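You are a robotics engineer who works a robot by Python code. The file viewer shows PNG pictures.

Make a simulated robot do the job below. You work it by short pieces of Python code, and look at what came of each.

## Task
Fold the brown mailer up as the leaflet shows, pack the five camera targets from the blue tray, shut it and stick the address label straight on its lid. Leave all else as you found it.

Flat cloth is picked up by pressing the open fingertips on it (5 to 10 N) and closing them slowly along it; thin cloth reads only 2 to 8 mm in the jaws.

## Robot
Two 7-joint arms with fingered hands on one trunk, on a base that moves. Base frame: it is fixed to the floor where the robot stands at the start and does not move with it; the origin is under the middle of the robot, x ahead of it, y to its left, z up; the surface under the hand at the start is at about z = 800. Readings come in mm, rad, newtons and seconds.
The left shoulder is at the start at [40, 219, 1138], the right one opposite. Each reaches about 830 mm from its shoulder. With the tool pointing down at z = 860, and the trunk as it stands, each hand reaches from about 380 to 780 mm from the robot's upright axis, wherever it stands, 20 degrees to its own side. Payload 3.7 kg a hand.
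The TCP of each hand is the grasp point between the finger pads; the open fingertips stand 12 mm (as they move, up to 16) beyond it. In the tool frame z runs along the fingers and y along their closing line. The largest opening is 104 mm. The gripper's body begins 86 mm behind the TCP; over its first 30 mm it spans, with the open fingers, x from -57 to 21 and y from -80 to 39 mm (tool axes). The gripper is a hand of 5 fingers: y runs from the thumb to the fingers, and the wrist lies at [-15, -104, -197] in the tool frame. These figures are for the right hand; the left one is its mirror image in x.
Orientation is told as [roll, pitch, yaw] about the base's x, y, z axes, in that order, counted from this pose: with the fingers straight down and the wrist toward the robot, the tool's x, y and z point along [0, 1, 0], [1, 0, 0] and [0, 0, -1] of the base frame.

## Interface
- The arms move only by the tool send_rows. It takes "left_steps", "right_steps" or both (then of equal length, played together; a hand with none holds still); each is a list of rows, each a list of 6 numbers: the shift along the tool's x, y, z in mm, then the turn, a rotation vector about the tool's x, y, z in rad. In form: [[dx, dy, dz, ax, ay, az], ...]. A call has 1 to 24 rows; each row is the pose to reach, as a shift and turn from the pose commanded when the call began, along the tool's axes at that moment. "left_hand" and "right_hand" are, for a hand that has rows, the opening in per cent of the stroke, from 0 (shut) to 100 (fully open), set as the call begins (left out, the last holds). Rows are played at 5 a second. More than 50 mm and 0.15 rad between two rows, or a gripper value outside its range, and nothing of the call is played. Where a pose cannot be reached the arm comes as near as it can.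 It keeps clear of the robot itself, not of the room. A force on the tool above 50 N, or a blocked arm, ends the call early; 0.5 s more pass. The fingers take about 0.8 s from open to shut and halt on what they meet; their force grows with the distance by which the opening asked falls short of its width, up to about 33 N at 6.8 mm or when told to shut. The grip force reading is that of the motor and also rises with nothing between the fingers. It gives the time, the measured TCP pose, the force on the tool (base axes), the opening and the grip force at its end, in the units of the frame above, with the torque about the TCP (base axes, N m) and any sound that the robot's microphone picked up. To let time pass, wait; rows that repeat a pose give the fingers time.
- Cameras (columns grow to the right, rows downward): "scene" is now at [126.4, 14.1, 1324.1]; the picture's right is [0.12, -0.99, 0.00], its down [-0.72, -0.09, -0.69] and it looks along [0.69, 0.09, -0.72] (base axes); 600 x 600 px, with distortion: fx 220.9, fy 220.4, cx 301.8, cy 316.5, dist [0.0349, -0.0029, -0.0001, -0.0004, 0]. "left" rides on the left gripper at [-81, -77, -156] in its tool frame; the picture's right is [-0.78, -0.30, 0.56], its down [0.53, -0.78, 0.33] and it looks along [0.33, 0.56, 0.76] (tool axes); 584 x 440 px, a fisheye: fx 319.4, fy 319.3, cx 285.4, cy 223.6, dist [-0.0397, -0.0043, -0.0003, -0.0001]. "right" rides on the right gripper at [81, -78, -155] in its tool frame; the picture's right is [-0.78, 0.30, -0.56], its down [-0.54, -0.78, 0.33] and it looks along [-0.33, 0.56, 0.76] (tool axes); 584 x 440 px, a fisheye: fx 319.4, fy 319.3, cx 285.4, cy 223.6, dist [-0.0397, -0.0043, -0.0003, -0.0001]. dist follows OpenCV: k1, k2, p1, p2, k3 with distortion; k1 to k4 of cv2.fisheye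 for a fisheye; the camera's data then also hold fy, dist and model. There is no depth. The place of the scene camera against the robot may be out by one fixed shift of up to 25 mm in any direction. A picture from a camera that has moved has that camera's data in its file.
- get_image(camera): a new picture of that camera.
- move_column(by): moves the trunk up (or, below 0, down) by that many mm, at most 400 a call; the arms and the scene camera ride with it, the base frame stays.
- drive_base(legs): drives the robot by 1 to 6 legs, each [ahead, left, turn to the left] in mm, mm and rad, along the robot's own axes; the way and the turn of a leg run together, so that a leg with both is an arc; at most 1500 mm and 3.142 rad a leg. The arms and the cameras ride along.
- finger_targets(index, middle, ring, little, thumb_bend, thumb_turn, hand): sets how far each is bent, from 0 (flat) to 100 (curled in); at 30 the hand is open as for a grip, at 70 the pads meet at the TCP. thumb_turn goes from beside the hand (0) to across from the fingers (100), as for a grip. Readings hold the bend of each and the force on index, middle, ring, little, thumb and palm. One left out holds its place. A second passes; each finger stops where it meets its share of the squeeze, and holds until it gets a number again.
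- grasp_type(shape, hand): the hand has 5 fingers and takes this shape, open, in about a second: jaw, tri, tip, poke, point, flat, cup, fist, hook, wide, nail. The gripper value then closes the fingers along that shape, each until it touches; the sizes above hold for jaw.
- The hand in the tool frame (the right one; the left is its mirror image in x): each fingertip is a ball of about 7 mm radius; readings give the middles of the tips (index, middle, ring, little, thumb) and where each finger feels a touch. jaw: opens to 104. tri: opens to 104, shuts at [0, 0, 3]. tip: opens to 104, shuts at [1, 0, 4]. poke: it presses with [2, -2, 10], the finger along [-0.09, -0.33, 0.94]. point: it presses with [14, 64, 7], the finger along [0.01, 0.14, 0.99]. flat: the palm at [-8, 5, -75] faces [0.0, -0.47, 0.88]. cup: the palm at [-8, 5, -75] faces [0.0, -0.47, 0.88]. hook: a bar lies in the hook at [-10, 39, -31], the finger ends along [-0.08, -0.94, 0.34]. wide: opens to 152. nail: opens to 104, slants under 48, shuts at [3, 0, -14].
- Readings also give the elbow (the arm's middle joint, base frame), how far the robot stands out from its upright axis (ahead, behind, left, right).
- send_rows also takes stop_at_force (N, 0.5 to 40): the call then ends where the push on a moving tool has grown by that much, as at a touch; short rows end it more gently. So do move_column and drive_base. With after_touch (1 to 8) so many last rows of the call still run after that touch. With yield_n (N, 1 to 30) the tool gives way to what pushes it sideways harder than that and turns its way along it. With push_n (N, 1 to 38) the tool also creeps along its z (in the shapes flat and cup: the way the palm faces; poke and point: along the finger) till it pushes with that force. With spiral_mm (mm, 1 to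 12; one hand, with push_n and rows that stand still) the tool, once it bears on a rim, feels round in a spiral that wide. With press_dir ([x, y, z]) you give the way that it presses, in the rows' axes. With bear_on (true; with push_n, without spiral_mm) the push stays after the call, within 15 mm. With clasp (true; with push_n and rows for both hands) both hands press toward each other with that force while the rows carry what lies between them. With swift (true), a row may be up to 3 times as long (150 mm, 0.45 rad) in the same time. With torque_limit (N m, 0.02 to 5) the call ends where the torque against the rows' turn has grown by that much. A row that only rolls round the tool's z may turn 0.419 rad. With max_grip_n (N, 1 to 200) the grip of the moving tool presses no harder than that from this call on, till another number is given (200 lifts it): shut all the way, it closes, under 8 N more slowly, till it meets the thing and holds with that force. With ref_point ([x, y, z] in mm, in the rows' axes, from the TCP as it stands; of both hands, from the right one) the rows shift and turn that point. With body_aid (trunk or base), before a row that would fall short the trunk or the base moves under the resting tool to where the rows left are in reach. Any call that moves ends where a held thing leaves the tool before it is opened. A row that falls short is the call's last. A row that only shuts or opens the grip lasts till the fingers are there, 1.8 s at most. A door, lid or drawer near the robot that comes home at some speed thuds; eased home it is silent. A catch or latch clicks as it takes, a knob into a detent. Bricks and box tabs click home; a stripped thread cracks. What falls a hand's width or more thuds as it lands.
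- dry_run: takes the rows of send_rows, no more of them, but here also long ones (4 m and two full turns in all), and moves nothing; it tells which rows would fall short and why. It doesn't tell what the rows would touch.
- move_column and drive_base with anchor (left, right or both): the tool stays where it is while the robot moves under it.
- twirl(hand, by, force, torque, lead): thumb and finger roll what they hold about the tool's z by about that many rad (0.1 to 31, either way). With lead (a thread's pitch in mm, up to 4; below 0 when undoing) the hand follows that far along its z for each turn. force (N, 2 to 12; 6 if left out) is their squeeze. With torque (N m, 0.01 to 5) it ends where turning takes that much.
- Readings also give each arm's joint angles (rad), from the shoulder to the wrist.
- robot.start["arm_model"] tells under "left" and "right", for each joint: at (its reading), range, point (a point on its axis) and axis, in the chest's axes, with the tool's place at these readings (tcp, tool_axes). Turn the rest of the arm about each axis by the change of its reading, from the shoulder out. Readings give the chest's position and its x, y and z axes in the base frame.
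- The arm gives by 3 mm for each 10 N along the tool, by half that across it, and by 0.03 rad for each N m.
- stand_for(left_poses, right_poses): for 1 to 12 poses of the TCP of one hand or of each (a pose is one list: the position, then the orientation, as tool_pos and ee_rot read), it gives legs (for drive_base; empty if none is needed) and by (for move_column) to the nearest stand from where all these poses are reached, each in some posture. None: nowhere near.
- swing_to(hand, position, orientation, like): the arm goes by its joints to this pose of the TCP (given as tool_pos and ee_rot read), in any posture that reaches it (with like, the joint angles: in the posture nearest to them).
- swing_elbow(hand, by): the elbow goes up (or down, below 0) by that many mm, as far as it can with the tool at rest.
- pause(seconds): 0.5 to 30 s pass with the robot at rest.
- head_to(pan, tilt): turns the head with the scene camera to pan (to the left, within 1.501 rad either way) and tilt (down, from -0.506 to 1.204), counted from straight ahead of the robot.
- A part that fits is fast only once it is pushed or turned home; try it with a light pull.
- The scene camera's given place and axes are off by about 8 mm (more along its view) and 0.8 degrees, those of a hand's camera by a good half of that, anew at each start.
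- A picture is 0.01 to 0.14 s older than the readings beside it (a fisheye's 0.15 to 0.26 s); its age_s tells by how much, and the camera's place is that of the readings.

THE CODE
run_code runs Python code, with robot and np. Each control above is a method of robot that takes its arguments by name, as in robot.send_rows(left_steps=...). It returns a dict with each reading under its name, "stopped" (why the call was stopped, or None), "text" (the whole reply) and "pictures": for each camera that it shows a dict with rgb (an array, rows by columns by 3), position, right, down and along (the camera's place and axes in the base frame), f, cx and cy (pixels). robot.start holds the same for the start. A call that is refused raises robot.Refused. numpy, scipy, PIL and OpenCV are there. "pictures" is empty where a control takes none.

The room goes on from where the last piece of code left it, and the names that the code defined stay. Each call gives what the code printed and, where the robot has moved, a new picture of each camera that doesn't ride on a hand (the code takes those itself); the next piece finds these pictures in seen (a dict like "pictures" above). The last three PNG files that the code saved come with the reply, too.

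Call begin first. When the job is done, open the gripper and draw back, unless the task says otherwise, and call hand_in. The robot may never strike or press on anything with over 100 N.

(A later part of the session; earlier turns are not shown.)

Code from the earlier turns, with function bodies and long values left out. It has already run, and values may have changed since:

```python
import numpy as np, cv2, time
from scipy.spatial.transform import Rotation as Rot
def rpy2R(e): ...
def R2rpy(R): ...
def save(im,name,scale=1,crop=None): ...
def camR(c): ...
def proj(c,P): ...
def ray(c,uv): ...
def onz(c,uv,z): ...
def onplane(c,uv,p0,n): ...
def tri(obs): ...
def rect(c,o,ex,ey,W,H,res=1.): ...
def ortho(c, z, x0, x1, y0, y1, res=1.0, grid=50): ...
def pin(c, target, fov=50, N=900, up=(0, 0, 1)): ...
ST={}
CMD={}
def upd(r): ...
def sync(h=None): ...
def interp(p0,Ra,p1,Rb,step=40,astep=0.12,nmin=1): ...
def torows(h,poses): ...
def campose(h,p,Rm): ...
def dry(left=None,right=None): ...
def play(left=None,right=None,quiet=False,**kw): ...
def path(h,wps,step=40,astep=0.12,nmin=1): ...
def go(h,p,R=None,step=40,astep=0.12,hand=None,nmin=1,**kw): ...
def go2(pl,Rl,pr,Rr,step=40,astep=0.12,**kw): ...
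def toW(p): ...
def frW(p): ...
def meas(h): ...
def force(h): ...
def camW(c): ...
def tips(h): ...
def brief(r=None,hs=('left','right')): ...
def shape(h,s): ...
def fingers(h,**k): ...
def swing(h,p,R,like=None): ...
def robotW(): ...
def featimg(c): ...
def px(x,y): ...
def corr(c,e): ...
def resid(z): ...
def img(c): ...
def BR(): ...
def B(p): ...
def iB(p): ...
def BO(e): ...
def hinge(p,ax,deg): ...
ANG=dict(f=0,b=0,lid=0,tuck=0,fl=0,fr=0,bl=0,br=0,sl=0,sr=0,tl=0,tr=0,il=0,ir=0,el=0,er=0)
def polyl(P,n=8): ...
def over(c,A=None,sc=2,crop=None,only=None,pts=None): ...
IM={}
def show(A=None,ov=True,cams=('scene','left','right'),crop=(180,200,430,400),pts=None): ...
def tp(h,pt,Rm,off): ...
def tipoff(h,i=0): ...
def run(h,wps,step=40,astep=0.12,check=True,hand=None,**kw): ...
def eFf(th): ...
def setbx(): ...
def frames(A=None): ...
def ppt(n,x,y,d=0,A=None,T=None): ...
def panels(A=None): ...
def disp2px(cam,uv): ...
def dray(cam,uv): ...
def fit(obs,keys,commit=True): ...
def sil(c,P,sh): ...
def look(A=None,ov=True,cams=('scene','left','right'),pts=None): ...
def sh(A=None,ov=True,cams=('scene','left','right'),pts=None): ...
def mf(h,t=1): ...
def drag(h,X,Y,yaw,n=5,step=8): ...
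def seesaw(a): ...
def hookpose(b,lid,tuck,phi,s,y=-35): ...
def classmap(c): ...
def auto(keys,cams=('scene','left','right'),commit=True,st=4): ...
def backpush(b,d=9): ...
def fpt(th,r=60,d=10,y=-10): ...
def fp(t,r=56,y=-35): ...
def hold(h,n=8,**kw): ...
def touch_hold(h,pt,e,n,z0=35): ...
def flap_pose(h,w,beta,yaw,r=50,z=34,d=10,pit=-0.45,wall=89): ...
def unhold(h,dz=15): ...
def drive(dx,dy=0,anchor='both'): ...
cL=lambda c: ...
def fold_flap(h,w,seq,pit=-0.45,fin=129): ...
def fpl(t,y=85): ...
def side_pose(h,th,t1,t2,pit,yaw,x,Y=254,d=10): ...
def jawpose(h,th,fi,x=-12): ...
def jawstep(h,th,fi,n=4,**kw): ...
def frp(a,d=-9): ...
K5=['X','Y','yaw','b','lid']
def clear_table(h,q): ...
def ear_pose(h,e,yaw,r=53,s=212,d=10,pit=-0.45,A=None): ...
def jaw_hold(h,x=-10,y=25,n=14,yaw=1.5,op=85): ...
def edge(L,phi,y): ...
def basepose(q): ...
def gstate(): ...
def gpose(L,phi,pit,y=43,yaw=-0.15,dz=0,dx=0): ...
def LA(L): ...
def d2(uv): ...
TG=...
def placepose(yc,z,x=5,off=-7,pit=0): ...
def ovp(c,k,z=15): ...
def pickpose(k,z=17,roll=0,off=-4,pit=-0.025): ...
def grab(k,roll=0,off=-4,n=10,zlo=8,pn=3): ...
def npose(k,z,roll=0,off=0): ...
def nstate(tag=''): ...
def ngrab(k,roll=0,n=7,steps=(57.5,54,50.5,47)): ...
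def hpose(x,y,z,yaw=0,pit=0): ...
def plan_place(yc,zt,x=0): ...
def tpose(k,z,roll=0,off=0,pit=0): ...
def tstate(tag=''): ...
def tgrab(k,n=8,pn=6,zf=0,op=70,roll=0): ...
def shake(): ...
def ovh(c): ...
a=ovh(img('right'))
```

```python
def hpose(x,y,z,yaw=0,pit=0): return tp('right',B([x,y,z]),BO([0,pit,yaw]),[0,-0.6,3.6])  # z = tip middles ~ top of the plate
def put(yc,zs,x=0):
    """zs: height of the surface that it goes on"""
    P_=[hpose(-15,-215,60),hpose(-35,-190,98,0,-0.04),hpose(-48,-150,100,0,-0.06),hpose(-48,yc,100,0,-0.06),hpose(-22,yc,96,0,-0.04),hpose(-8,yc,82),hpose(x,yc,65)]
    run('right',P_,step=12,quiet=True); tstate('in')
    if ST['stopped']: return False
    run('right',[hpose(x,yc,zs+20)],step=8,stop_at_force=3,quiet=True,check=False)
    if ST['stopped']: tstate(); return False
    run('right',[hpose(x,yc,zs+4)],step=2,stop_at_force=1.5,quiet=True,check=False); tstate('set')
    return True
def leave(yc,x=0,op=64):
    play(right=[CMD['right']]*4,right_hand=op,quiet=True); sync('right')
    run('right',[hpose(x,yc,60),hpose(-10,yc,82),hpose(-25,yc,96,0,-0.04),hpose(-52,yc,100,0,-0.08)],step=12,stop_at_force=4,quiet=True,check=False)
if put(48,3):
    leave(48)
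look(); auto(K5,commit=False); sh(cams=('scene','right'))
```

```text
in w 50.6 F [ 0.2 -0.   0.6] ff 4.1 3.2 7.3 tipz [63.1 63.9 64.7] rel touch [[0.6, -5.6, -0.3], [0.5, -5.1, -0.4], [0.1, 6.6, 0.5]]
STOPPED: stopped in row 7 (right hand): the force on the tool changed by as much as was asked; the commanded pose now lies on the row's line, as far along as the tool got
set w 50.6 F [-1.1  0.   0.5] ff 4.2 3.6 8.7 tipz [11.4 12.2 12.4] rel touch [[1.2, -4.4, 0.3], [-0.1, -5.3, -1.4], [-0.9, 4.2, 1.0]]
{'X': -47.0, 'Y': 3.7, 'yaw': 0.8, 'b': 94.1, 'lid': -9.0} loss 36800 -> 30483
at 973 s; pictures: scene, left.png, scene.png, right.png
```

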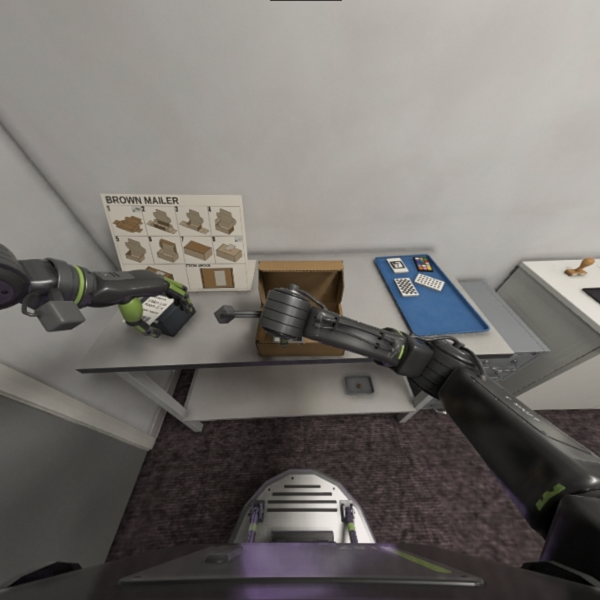

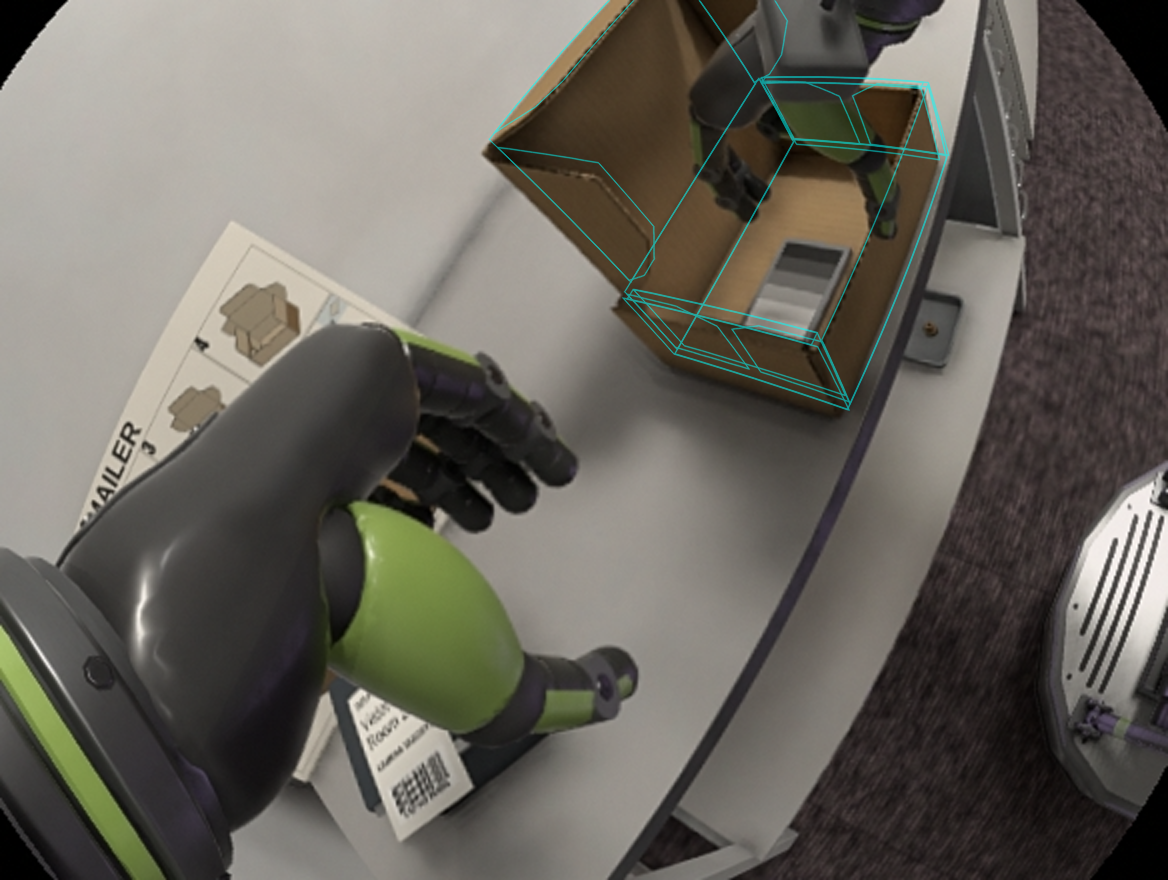

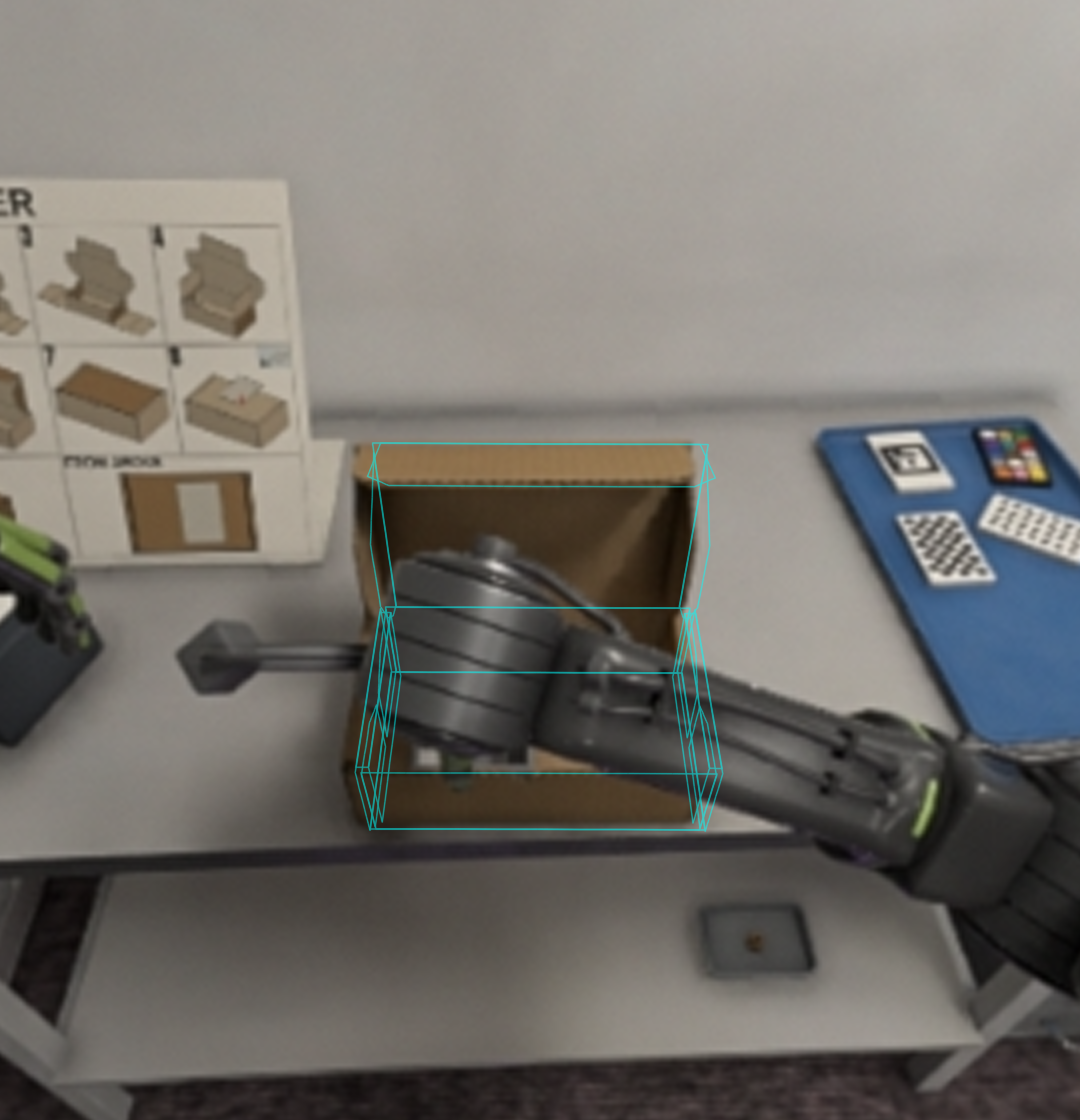

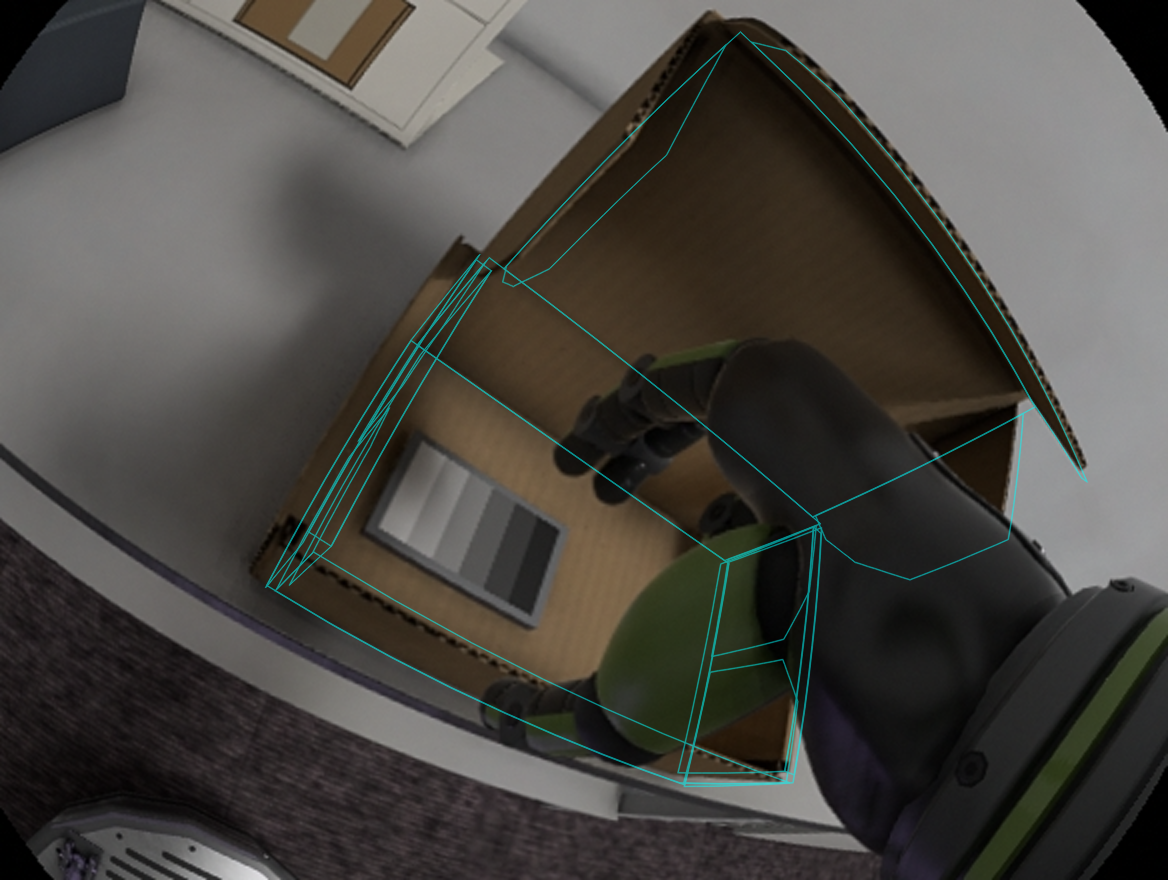

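```python
ANG.update(X=-46.5,Y=3.7,yaw=0.8,b=90,lid=-3.5); setbx()
STACK=np.array([-48.5,41.7])
run('right',[hpose(-62,30,102,0,-0.1),hpose(-62,-190,102,0,-0.1)],step=20,quiet=True)
run('left',[(np.array([-190,400,220.]),rpy2R([0,-0.1,-0.3]))],step=30,quiet=True)
look(); auto(K5); sh(cams=('scene',))
def goto(x,y,hd,anchor='right'):
    c=robotW(); th=np.radians(hd)-c[2]; dd=Rot.from_euler('z',-c[2]).as_matrix()[:2,:2]@(np.array([x,y])-c[:2])
    if abs(th)>1e-3: dd=np.linalg.solve(np.array([[np.sin(th),-(1-np.cos(th))],[1-np.cos(th),np.sin(th)]])/th,dd)
    k={'anchor':anchor} if anchor else {}
    r=upd(robot.drive_base(legs=[[float(dd[0]),float(dd[1]),float(th)]],**k)); sync(); c=robotW(); print('drive',r['stopped'],c[:2].round(0),np.degrees(c[2]).round(1))
MID=tp('right',[110,-300,70],rpy2R([0,0,1.0]),[0,-0.6,3.6])
run('right',[(np.array([0,-290,100.]),rpy2R([0,0,0.6]))],step=30,quiet=True)
goto(-520,-120,0)
run('right',[MID],step=30,quiet=True)
goto(-440,-300,50); brief()
```

```text
{'X': -44.5, 'Y': 3.7, 'yaw': 0.8, 'b': 98.1, 'lid': -14.0} loss 36290 -> 36141
drive None [-519. -127.] 0.3
drive None [-440. -297.] 50.8
t=991.8
 left p=[-511.2  242.9  220.3] rpy=[-0.0, -0.1, 0.57] F=[-0.1  0.2 -0.2] w=53.1 ff=[0.0, 0.1, 0.1, 0.0, 0.0, 0.1] err=0.0
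 right p=[ 109.5 -297.6   75.9] rpy=[0.0, -0.0, 1.0] F=[ 0.1 -0.3 -0.3] w=66.4 ff=[0.1, 0.1, 0.0, 0.1, 0.0, 0.0] err=0.0
at 992 s; pictures: scene, left.png, right.png, scene.png
```

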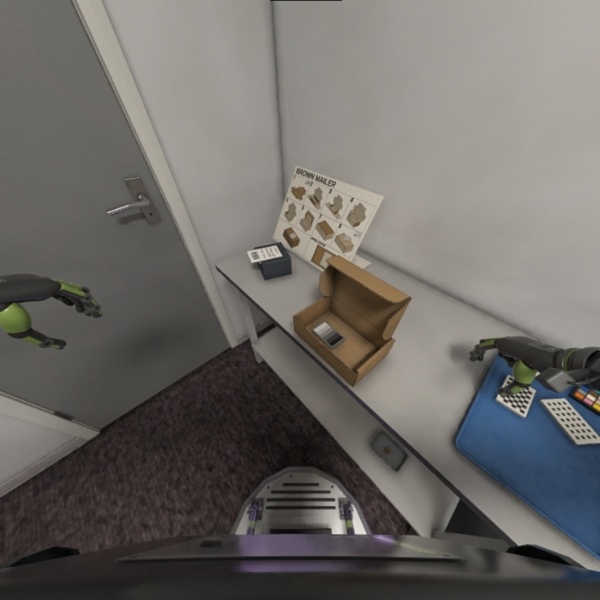

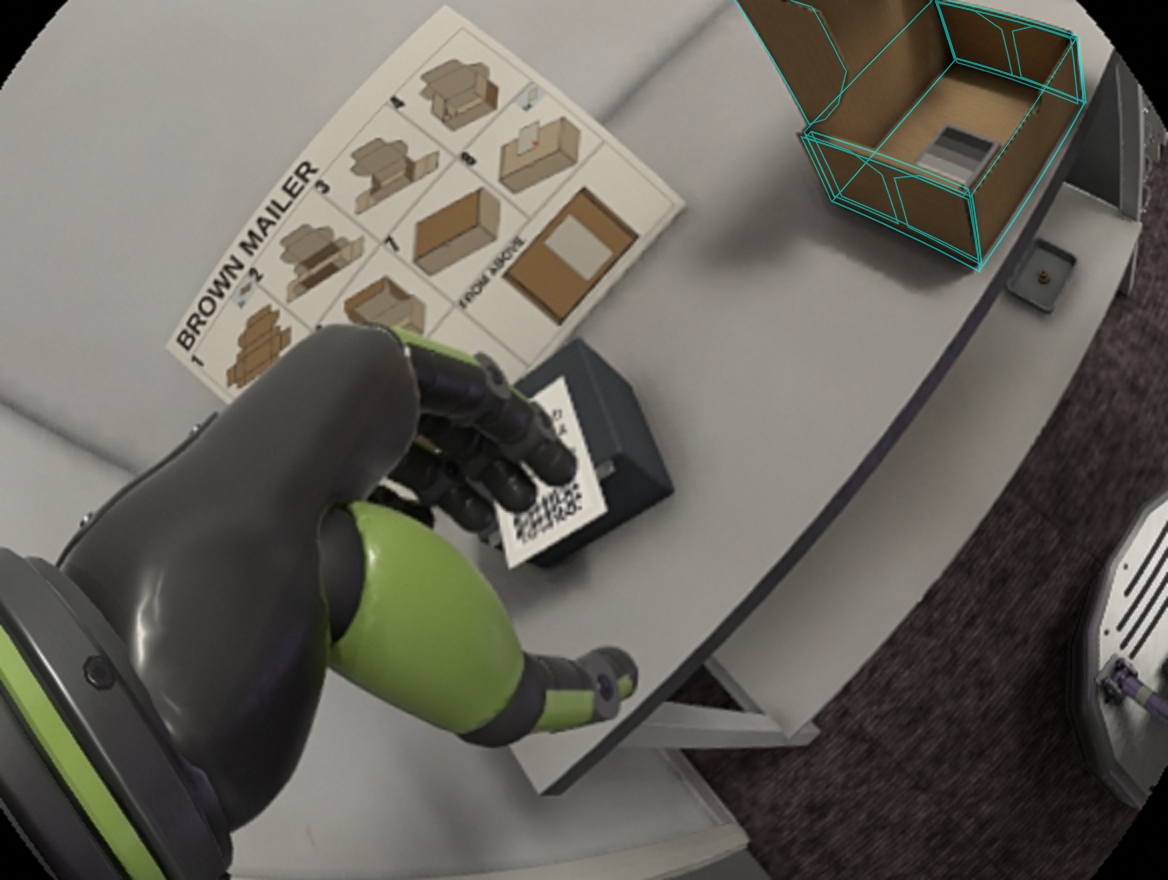

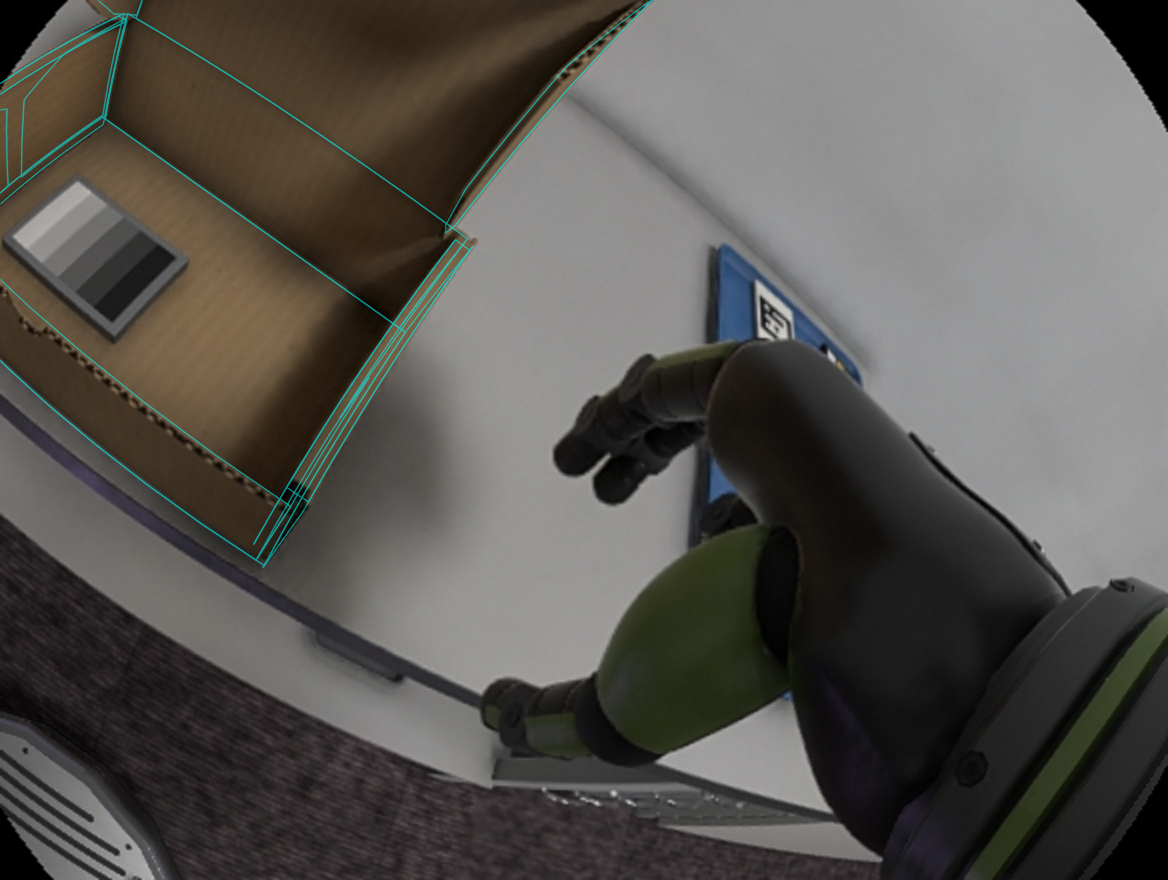

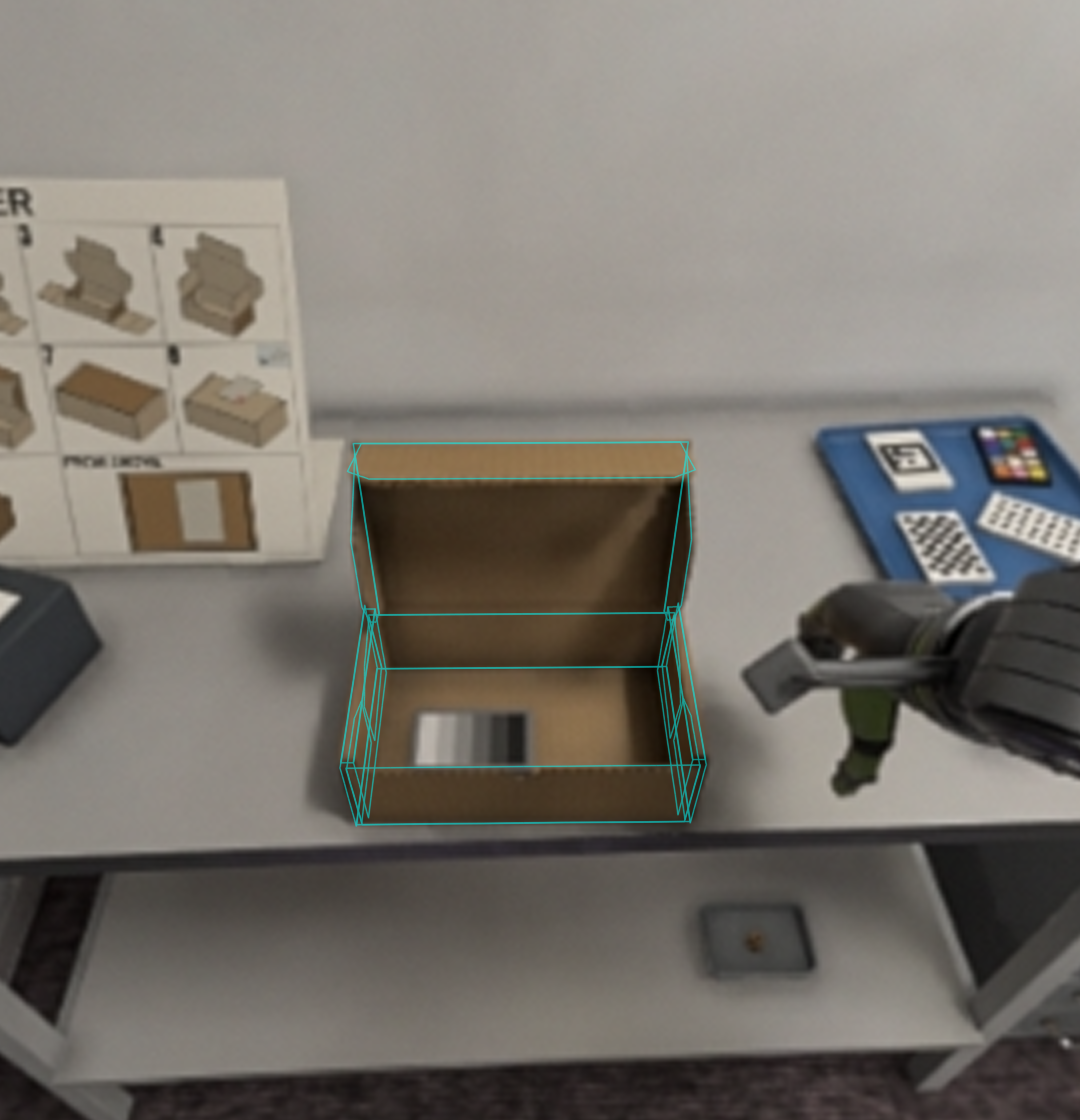

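```python
ANG.update(X=-46,b=90,lid=-4); setbx()
TG.update(chk=(164,-372,93.7),dot=(189,-462,-35.5),aru=(293,-376,95.7),col=(300,-478,84.5))
for k in ('chk','aru','col','dot'): print(k,dry(right=[tpose(k,60),tpose(k,10),tpose(k,50)]).split('\n')[0])
def ovp(c,k,z=11,sc=2):
    x,y,a=TG[k]; a=np.radians(a); u=np.array([np.cos(a),np.sin(a),0]); v=np.array([-np.sin(a),np.cos(a),0])
    res=0.2; im=rect(c,np.array([x,y,z])+60*u+75*v,-v,-u,750,600,res).copy()
    cv2.rectangle(im,(int((75-44.5)/res),int((60-28)/res)),(int((75+44.5)/res),int((60+28)/res)),(255,0,0),1)
    for i in range(0,151,10): cv2.line(im,(int(i/res),0),(int(i/res),8),(0,255,255),1)
    for i in range(0,121,10): cv2.line(im,(0,int(i/res)),(8,int(i/res)),(0,255,255),1)
    return im
run('right',[tpose('chk',50)],step=20,hand=70,quiet=True); upd(robot.pause(seconds=0.8))
c=img('right'); save(c,'r.png',2); save(ovp(c,'chk'),'o1.png')
```

```text
chk every row is in reach
aru every row is in reach
col every row is in reach
dot every row is in reach
at 995 s; pictures: scene, r.png, o1.png
```

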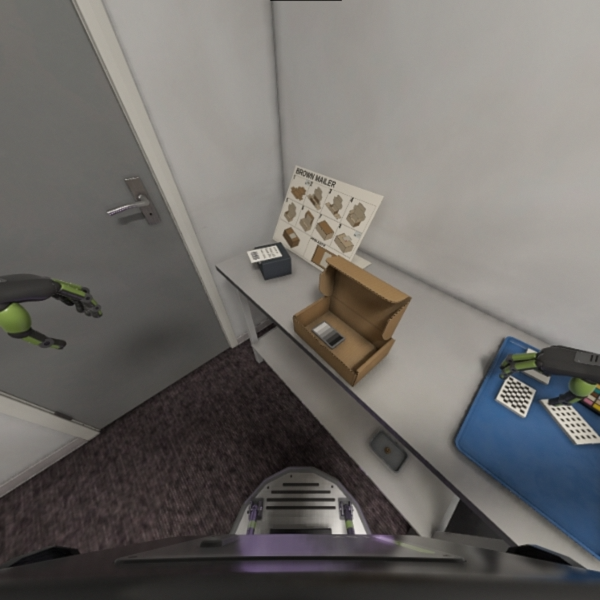

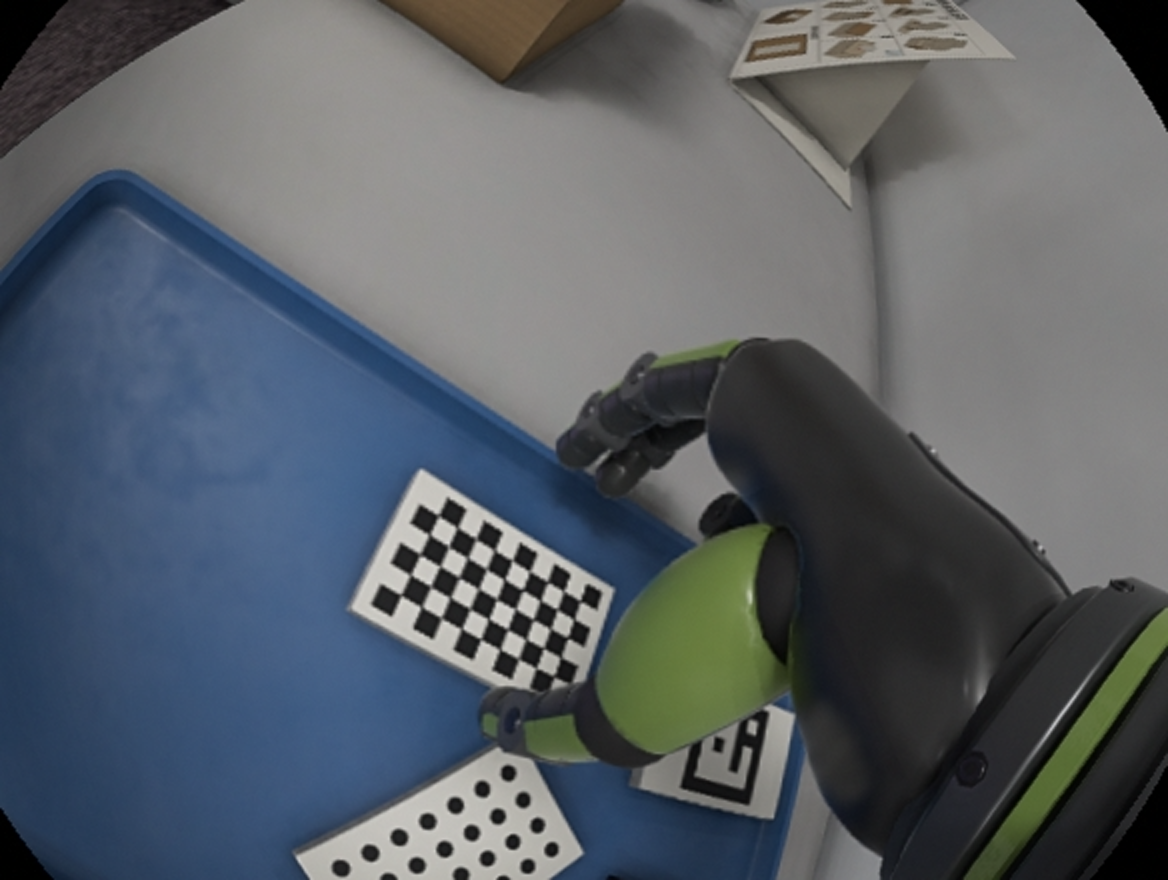

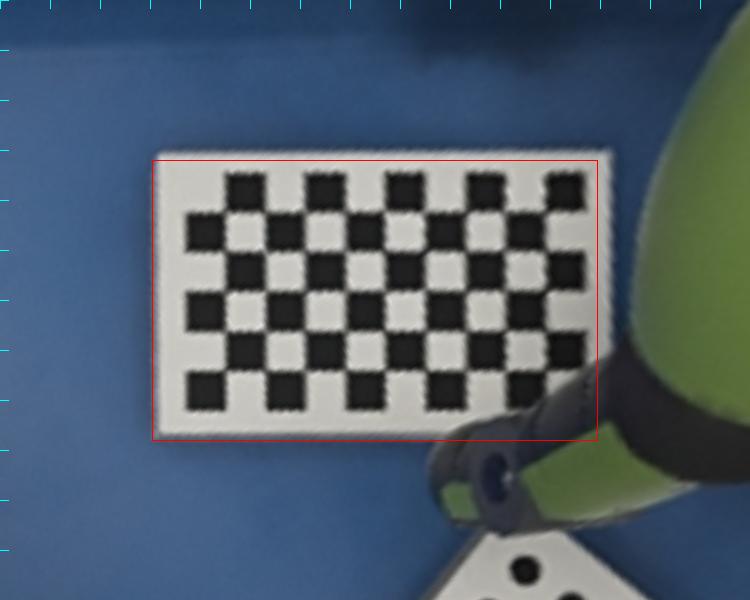

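```python
def nudge(k,right=0,up=0,da=0):
    x,y,a=TG[k]; r=np.radians(a); TG[k]=(x+up*np.cos(r)+right*np.sin(r),y+up*np.sin(r)-right*np.cos(r),a+da)
nudge('chk',2,1.7)
def liftcheck():
    sync('right'); go('right',CMD['right'][0]+[0,0,17],step=3,quiet=True); upd(robot.pause(seconds=0.8)); tstate('up'); a=ovh(img('right'))
    if ST['stopped'] or ST['right_grip_width']<45: return False
    p,Rm=CMD['right']
    play(right=[(p+d,Rm) for d in np.array([[0,0,14],[0,0,0],[0,0,14],[0,0,0],[0,0,14],[0,0,0],[0,0,0]])],quiet=True)
    upd(robot.pause(seconds=0.8)); tstate('shaken'); save(np.hstack([a,ovh(img('right'))]),'r.png',1.4); return True
if tgrab('chk',zf=3,op=66): liftcheck()
```

```text
STOPPED: stopped in row 10 (right hand): the force on the tool changed by as much as was asked; the commanded pose now lies on the row's line, as far along as the tool got
down w 69.0 F [ 0.5 -0.3  7.5] ff 0.0 5.0 2.2 tipz [ 9.8 10.4 11.3] rel touch [None, [0.6, 4.6, 4.4], [4.3, -5.6, 8.9]]
shut w 50.7 F [0.7 0.4 6.2] ff 4.6 5.6 10.6 tipz [ 9.8 10.  11. ] rel touch [[1.3, -2.3, 1.8], [-0.9, -1.9, 1.7], [1.0, 1.8, 2.7]]
up w 49.9 F [ 0.4  0.  -0.2] ff 3.6 3.6 7.2 tipz [24.  23.7 25.1] rel touch [[0.1, -4.8, -1.0], [-0.4, -4.5, -0.1], [0.5, 4.8, 0.6]]
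shaken w 49.5 F [ 0.  -0.6  0. ] ff 3.7 4.0 7.4 tipz [22.8 22.5 23.5] rel touch [[-0.4, -4.4, -0.6], [-0.4, -4.6, -0.7], [-0.3, 5.8, 0.6]]
at 1006 s; pictures: scene, r.png
```

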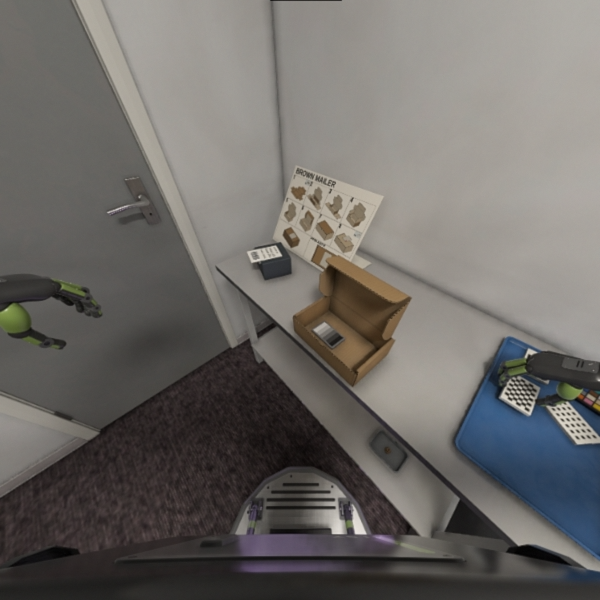

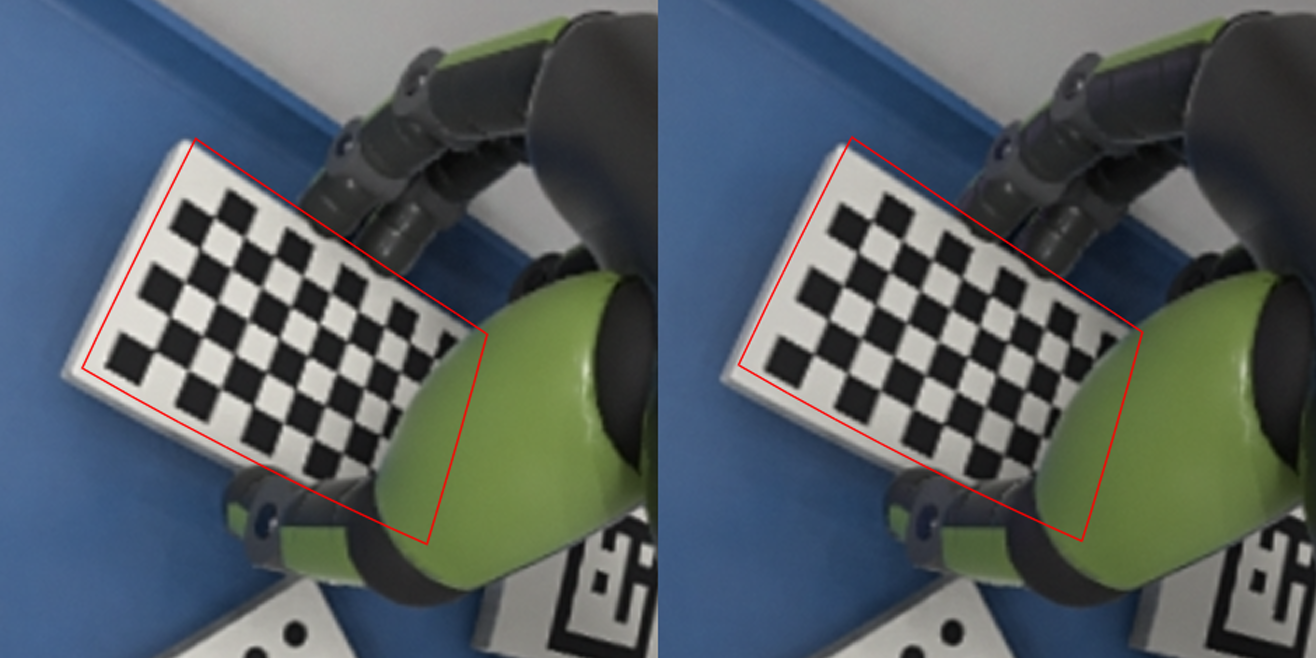

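```python
MID=tp('right',[110,-270,50],rpy2R([0,0,1.05]),[0,-0.6,3.6])
def put(yc,zs,x=0):
    P_=[hpose(-10,-225,55),hpose(-40,-205,96,0,-0.05),hpose(-55,-165,99,0,-0.08),hpose(-55,yc,99,0,-0.08),hpose(-24,yc,95,0,-0.05),hpose(-9,yc,82),hpose(x,yc,66)]
    run('right',P_,step=12,quiet=True); tstate('in')
    if ST['stopped']: return False
    run('right',[hpose(x,yc,zs+18)],step=8,stop_at_force=3,quiet=True,check=False)
    if ST['stopped']: tstate(); return False
    run('right',[hpose(x,yc,zs+4)],step=2,stop_at_force=1.5,quiet=True,check=False); tstate('set')
    return True
def leave(yc,x=0,op=66):
    play(right=[CMD['right']]*4,right_hand=op,quiet=True); sync('right')
    run('right',[hpose(x,yc,62),hpose(-10,yc,82),hpose(-25,yc,96,0,-0.05),hpose(-60,yc,102,0,-0.1)],step=12,stop_at_force=4,quiet=True,check=False)
def tobox(zs):
    run('right',[(CMD['right'][0]*[1,1,0]+[0,0,52],None),MID],step=12,quiet=True); tstate('mid')
    if ST['stopped']: return
    goto(-520,-120,0); tstate('driven')
    if ST['stopped']: return
    run('right',[tp('right',[20,-250,50],rpy2R([0,0,0.4]),[0,-0.6,3.6])],step=15,quiet=True)
    s=iB([*STACK,0])
    if put(s[1],zs,s[0]): leave(s[1],s[0])
tobox(11)
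look(); auto(['X','Y','yaw'],commit=False); sh(cams=('left','right'))
```

```text
mid w 49.7 F [-0.2 -0.5 -0.1] ff 3.7 3.7 6.9 tipz [47.7 47.3 49.2] rel touch [[0.0, -4.7, -0.2], [-0.3, -4.2, -0.5], [0.1, 4.8, 1.7]]
drive stopped in leg 1: the held thing left the tool; the commanded pose is now the measured one [-481. -245.] 33.6
driven w 20.5 F [-0.1  0.4  0.2] ff 0.1 0.0 0.0 tipz [49.5 49.1 52.3] rel touch [[0.9, 11.1, 0.7], [0.0, 10.2, 0.5], [-1.3, -21.6, 4.1]]
{'X': -47.5, 'Y': 6.7, 'yaw': 2.2} loss 24182 -> 23527
at 1013 s; pictures: scene, scene.png, left.png, right.png
```

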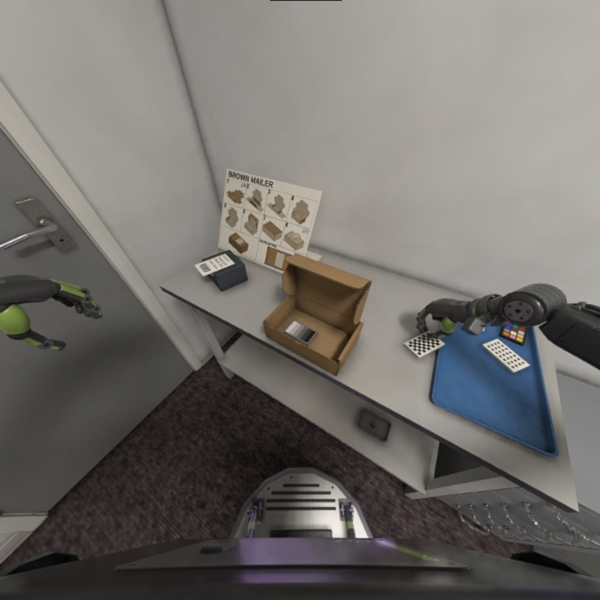

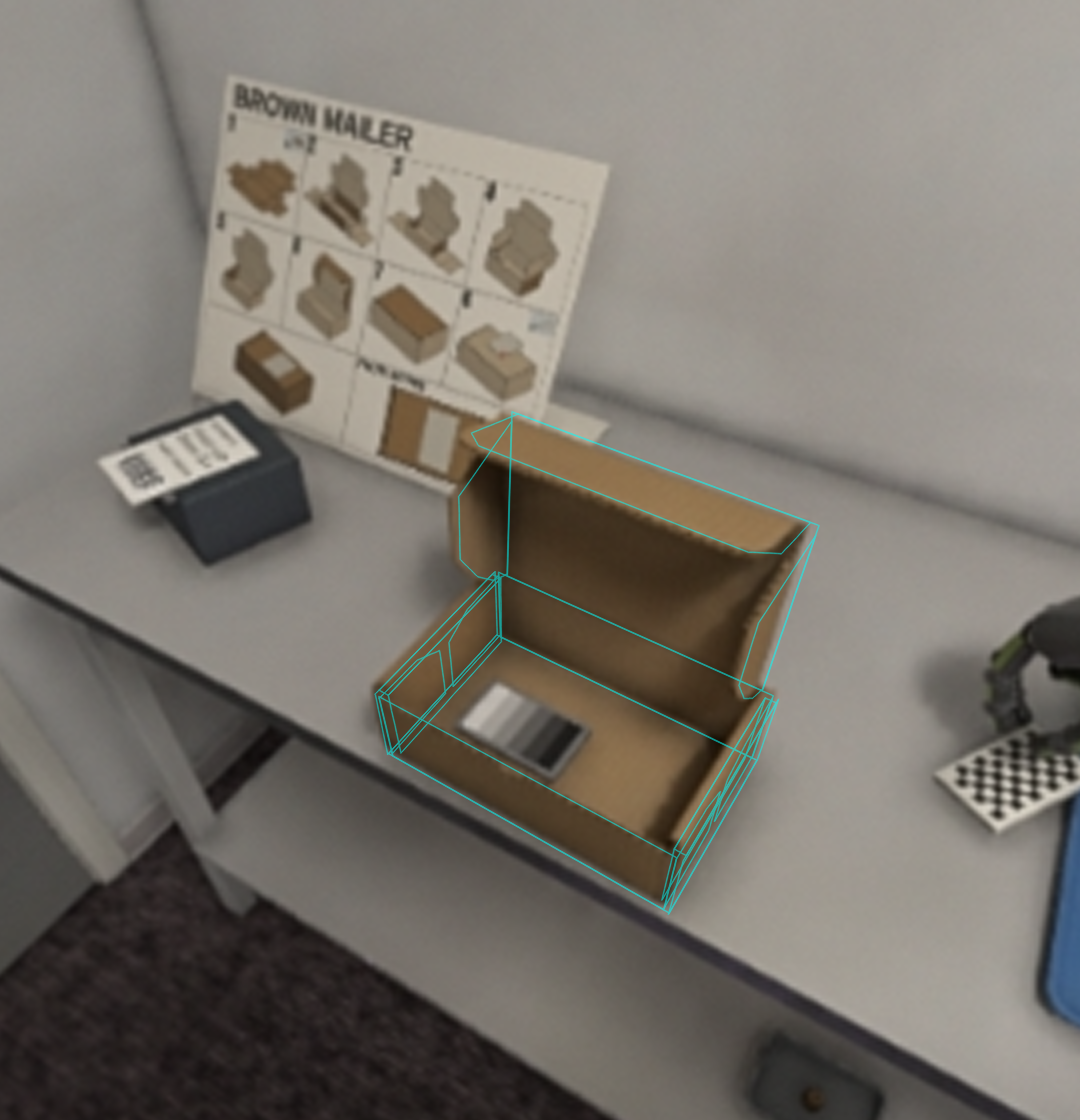

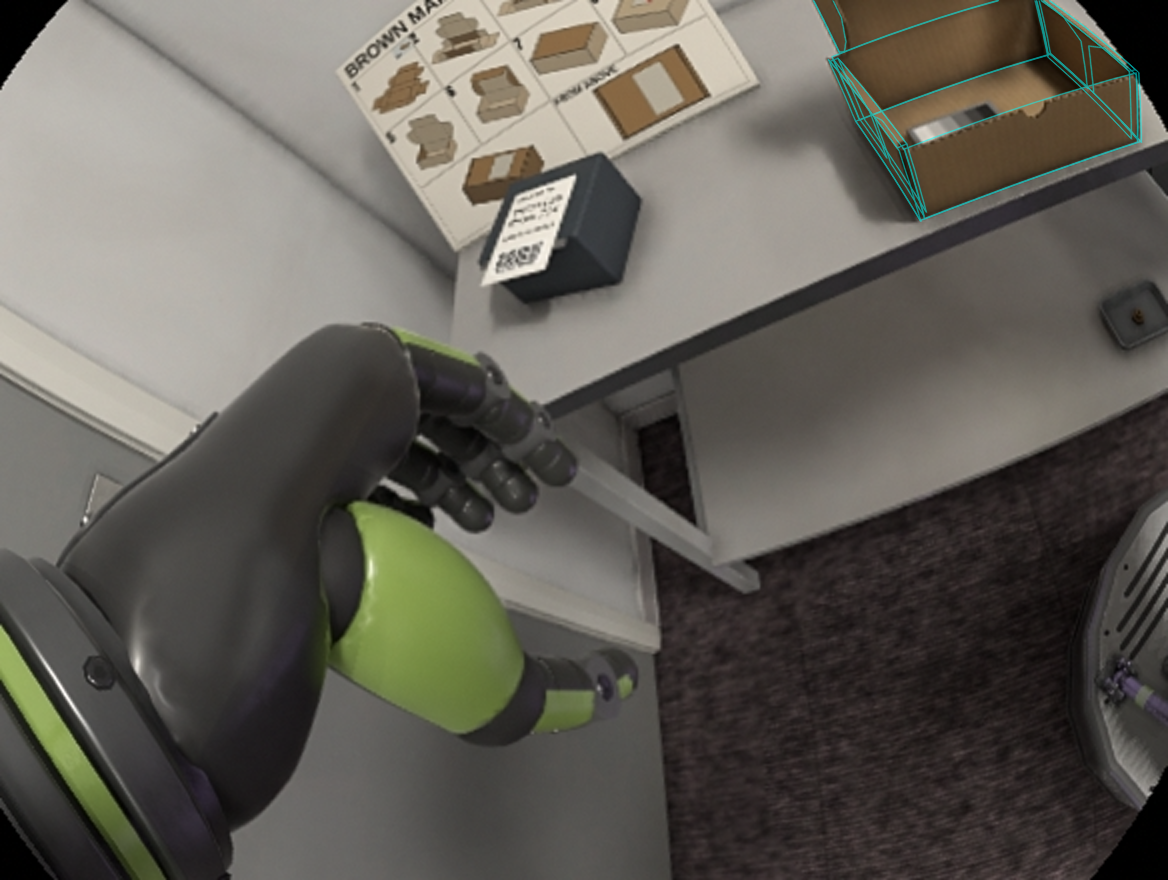

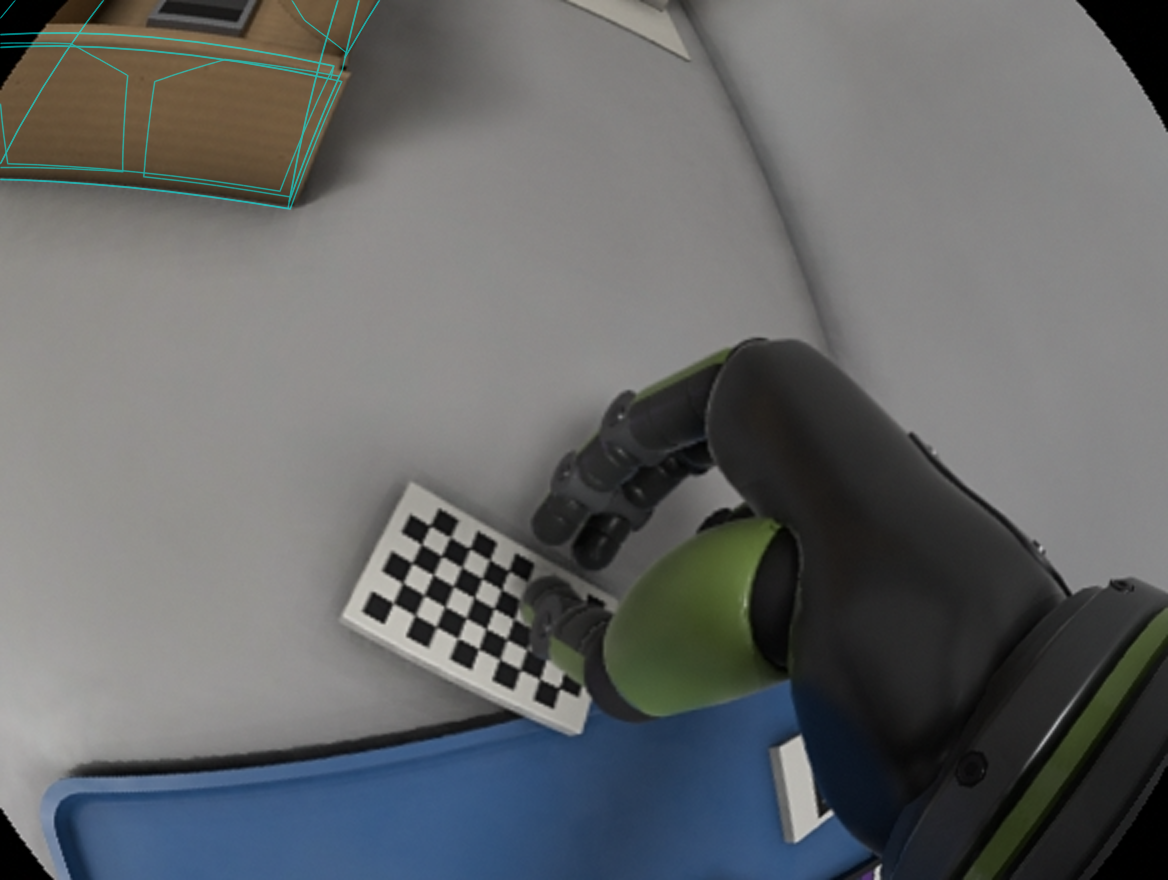

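```python
import sys
for c in ('scene','left','right'): IM[c]=img(c)
save(IM['scene']['rgb'],'s.png',2); save(IM['right']['rgb'],'r.png',2)
print(robotW(), tips('right').round(1))
print(ST['text'][:3000])
```

```text
[-480.8 -244.8    0.6] [[ 109.2 -252.6   49.5]
 [ 124.8 -259.4   49.1]
 [ 128.8 -286.1  116.2]
 [ 138.3 -291.8  121.6]
 [ 104.3 -276.1   52.3]]
time_s: 1013.3
left_tool_pos: [332.9, 293.6, 1020.5]
left_ee_rot: [-0.003, -0.098, -0.054]
left_wrist_force: [0.2, 0.5, -0.2]
left_wrist_torque: [-0.01, -0.02, -0.01]
left_grip_width: 53.1
left_grasp_force: 0.2
left_shape: jaw
left_bend: [49.0, 49.0, 49.0, 49.0, 50.0, 100.0]
left_finger forces: [0.0, 0.1, 0.1, 0.1, 0.1, 0.1]
left_fingertips: [[-7.0, 34.0, 4.0], [11.4, 33.2, 3.9], [27.0, 33.0, 0.8], [41.8, 35.8, -11.5], [-0.1, -33.8, 3.4]]
left_joint angles: [2.25, 1.838, -1.911, 2.166, 1.567, -1.185, 0.061]
left_elbow: [-65.5, 323.4, 1106.3]
right_tool_pos: [626.2, -401.6, 852.7]
right_ee_rot: [0.01, 0.005, 0.723]
right_wrist_force: [0.0, 0.4, 0.2]
right_wrist_torque: [0.01, 0.01, 0.0]
right_grip_width: 20.5
right_grasp_force: 8.1
right_shape: tri
right_bend: [66.0, 65.0, 100.0, 100.0, 64.0, 100.0]
right_finger forces: [0.1, 0.0, 0.1, 0.0, 0.0, 0.0]
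right_fingertips: [[8.1, 13.7, 3.2], [-8.8, 15.4, 3.4], [-24.8, -6.2, -63.7], [-35.8, -6.5, -69.2], [0.9, -9.2, 0.5]]
right_joint angles: [0.759, 1.265, -0.916, 1.78, 1.356, -0.848, -0.03]
right_elbow: [322.8, -654.3, 1080.0]
trunk travel left (down, up): [-387.0, 84.0]
robot x, y, heading: [76.4, -185.1, 0.251]
stands out: [538.0, 353.0, 594.0, 587.0]
chest position: [74.1, -185.3, 1149.4]
chest axes: [[0.9685, 0.2492, -0.0005], [-0.2492, 0.9685, -0.0003], [0.0004, 0.0004, 1.0]]
head pan, tilt: [0.002, 0.85]
stopped in leg 1: the held thing left the tool; the commanded pose is now the measured one
at 1013 s; pictures: s.png, r.png
```

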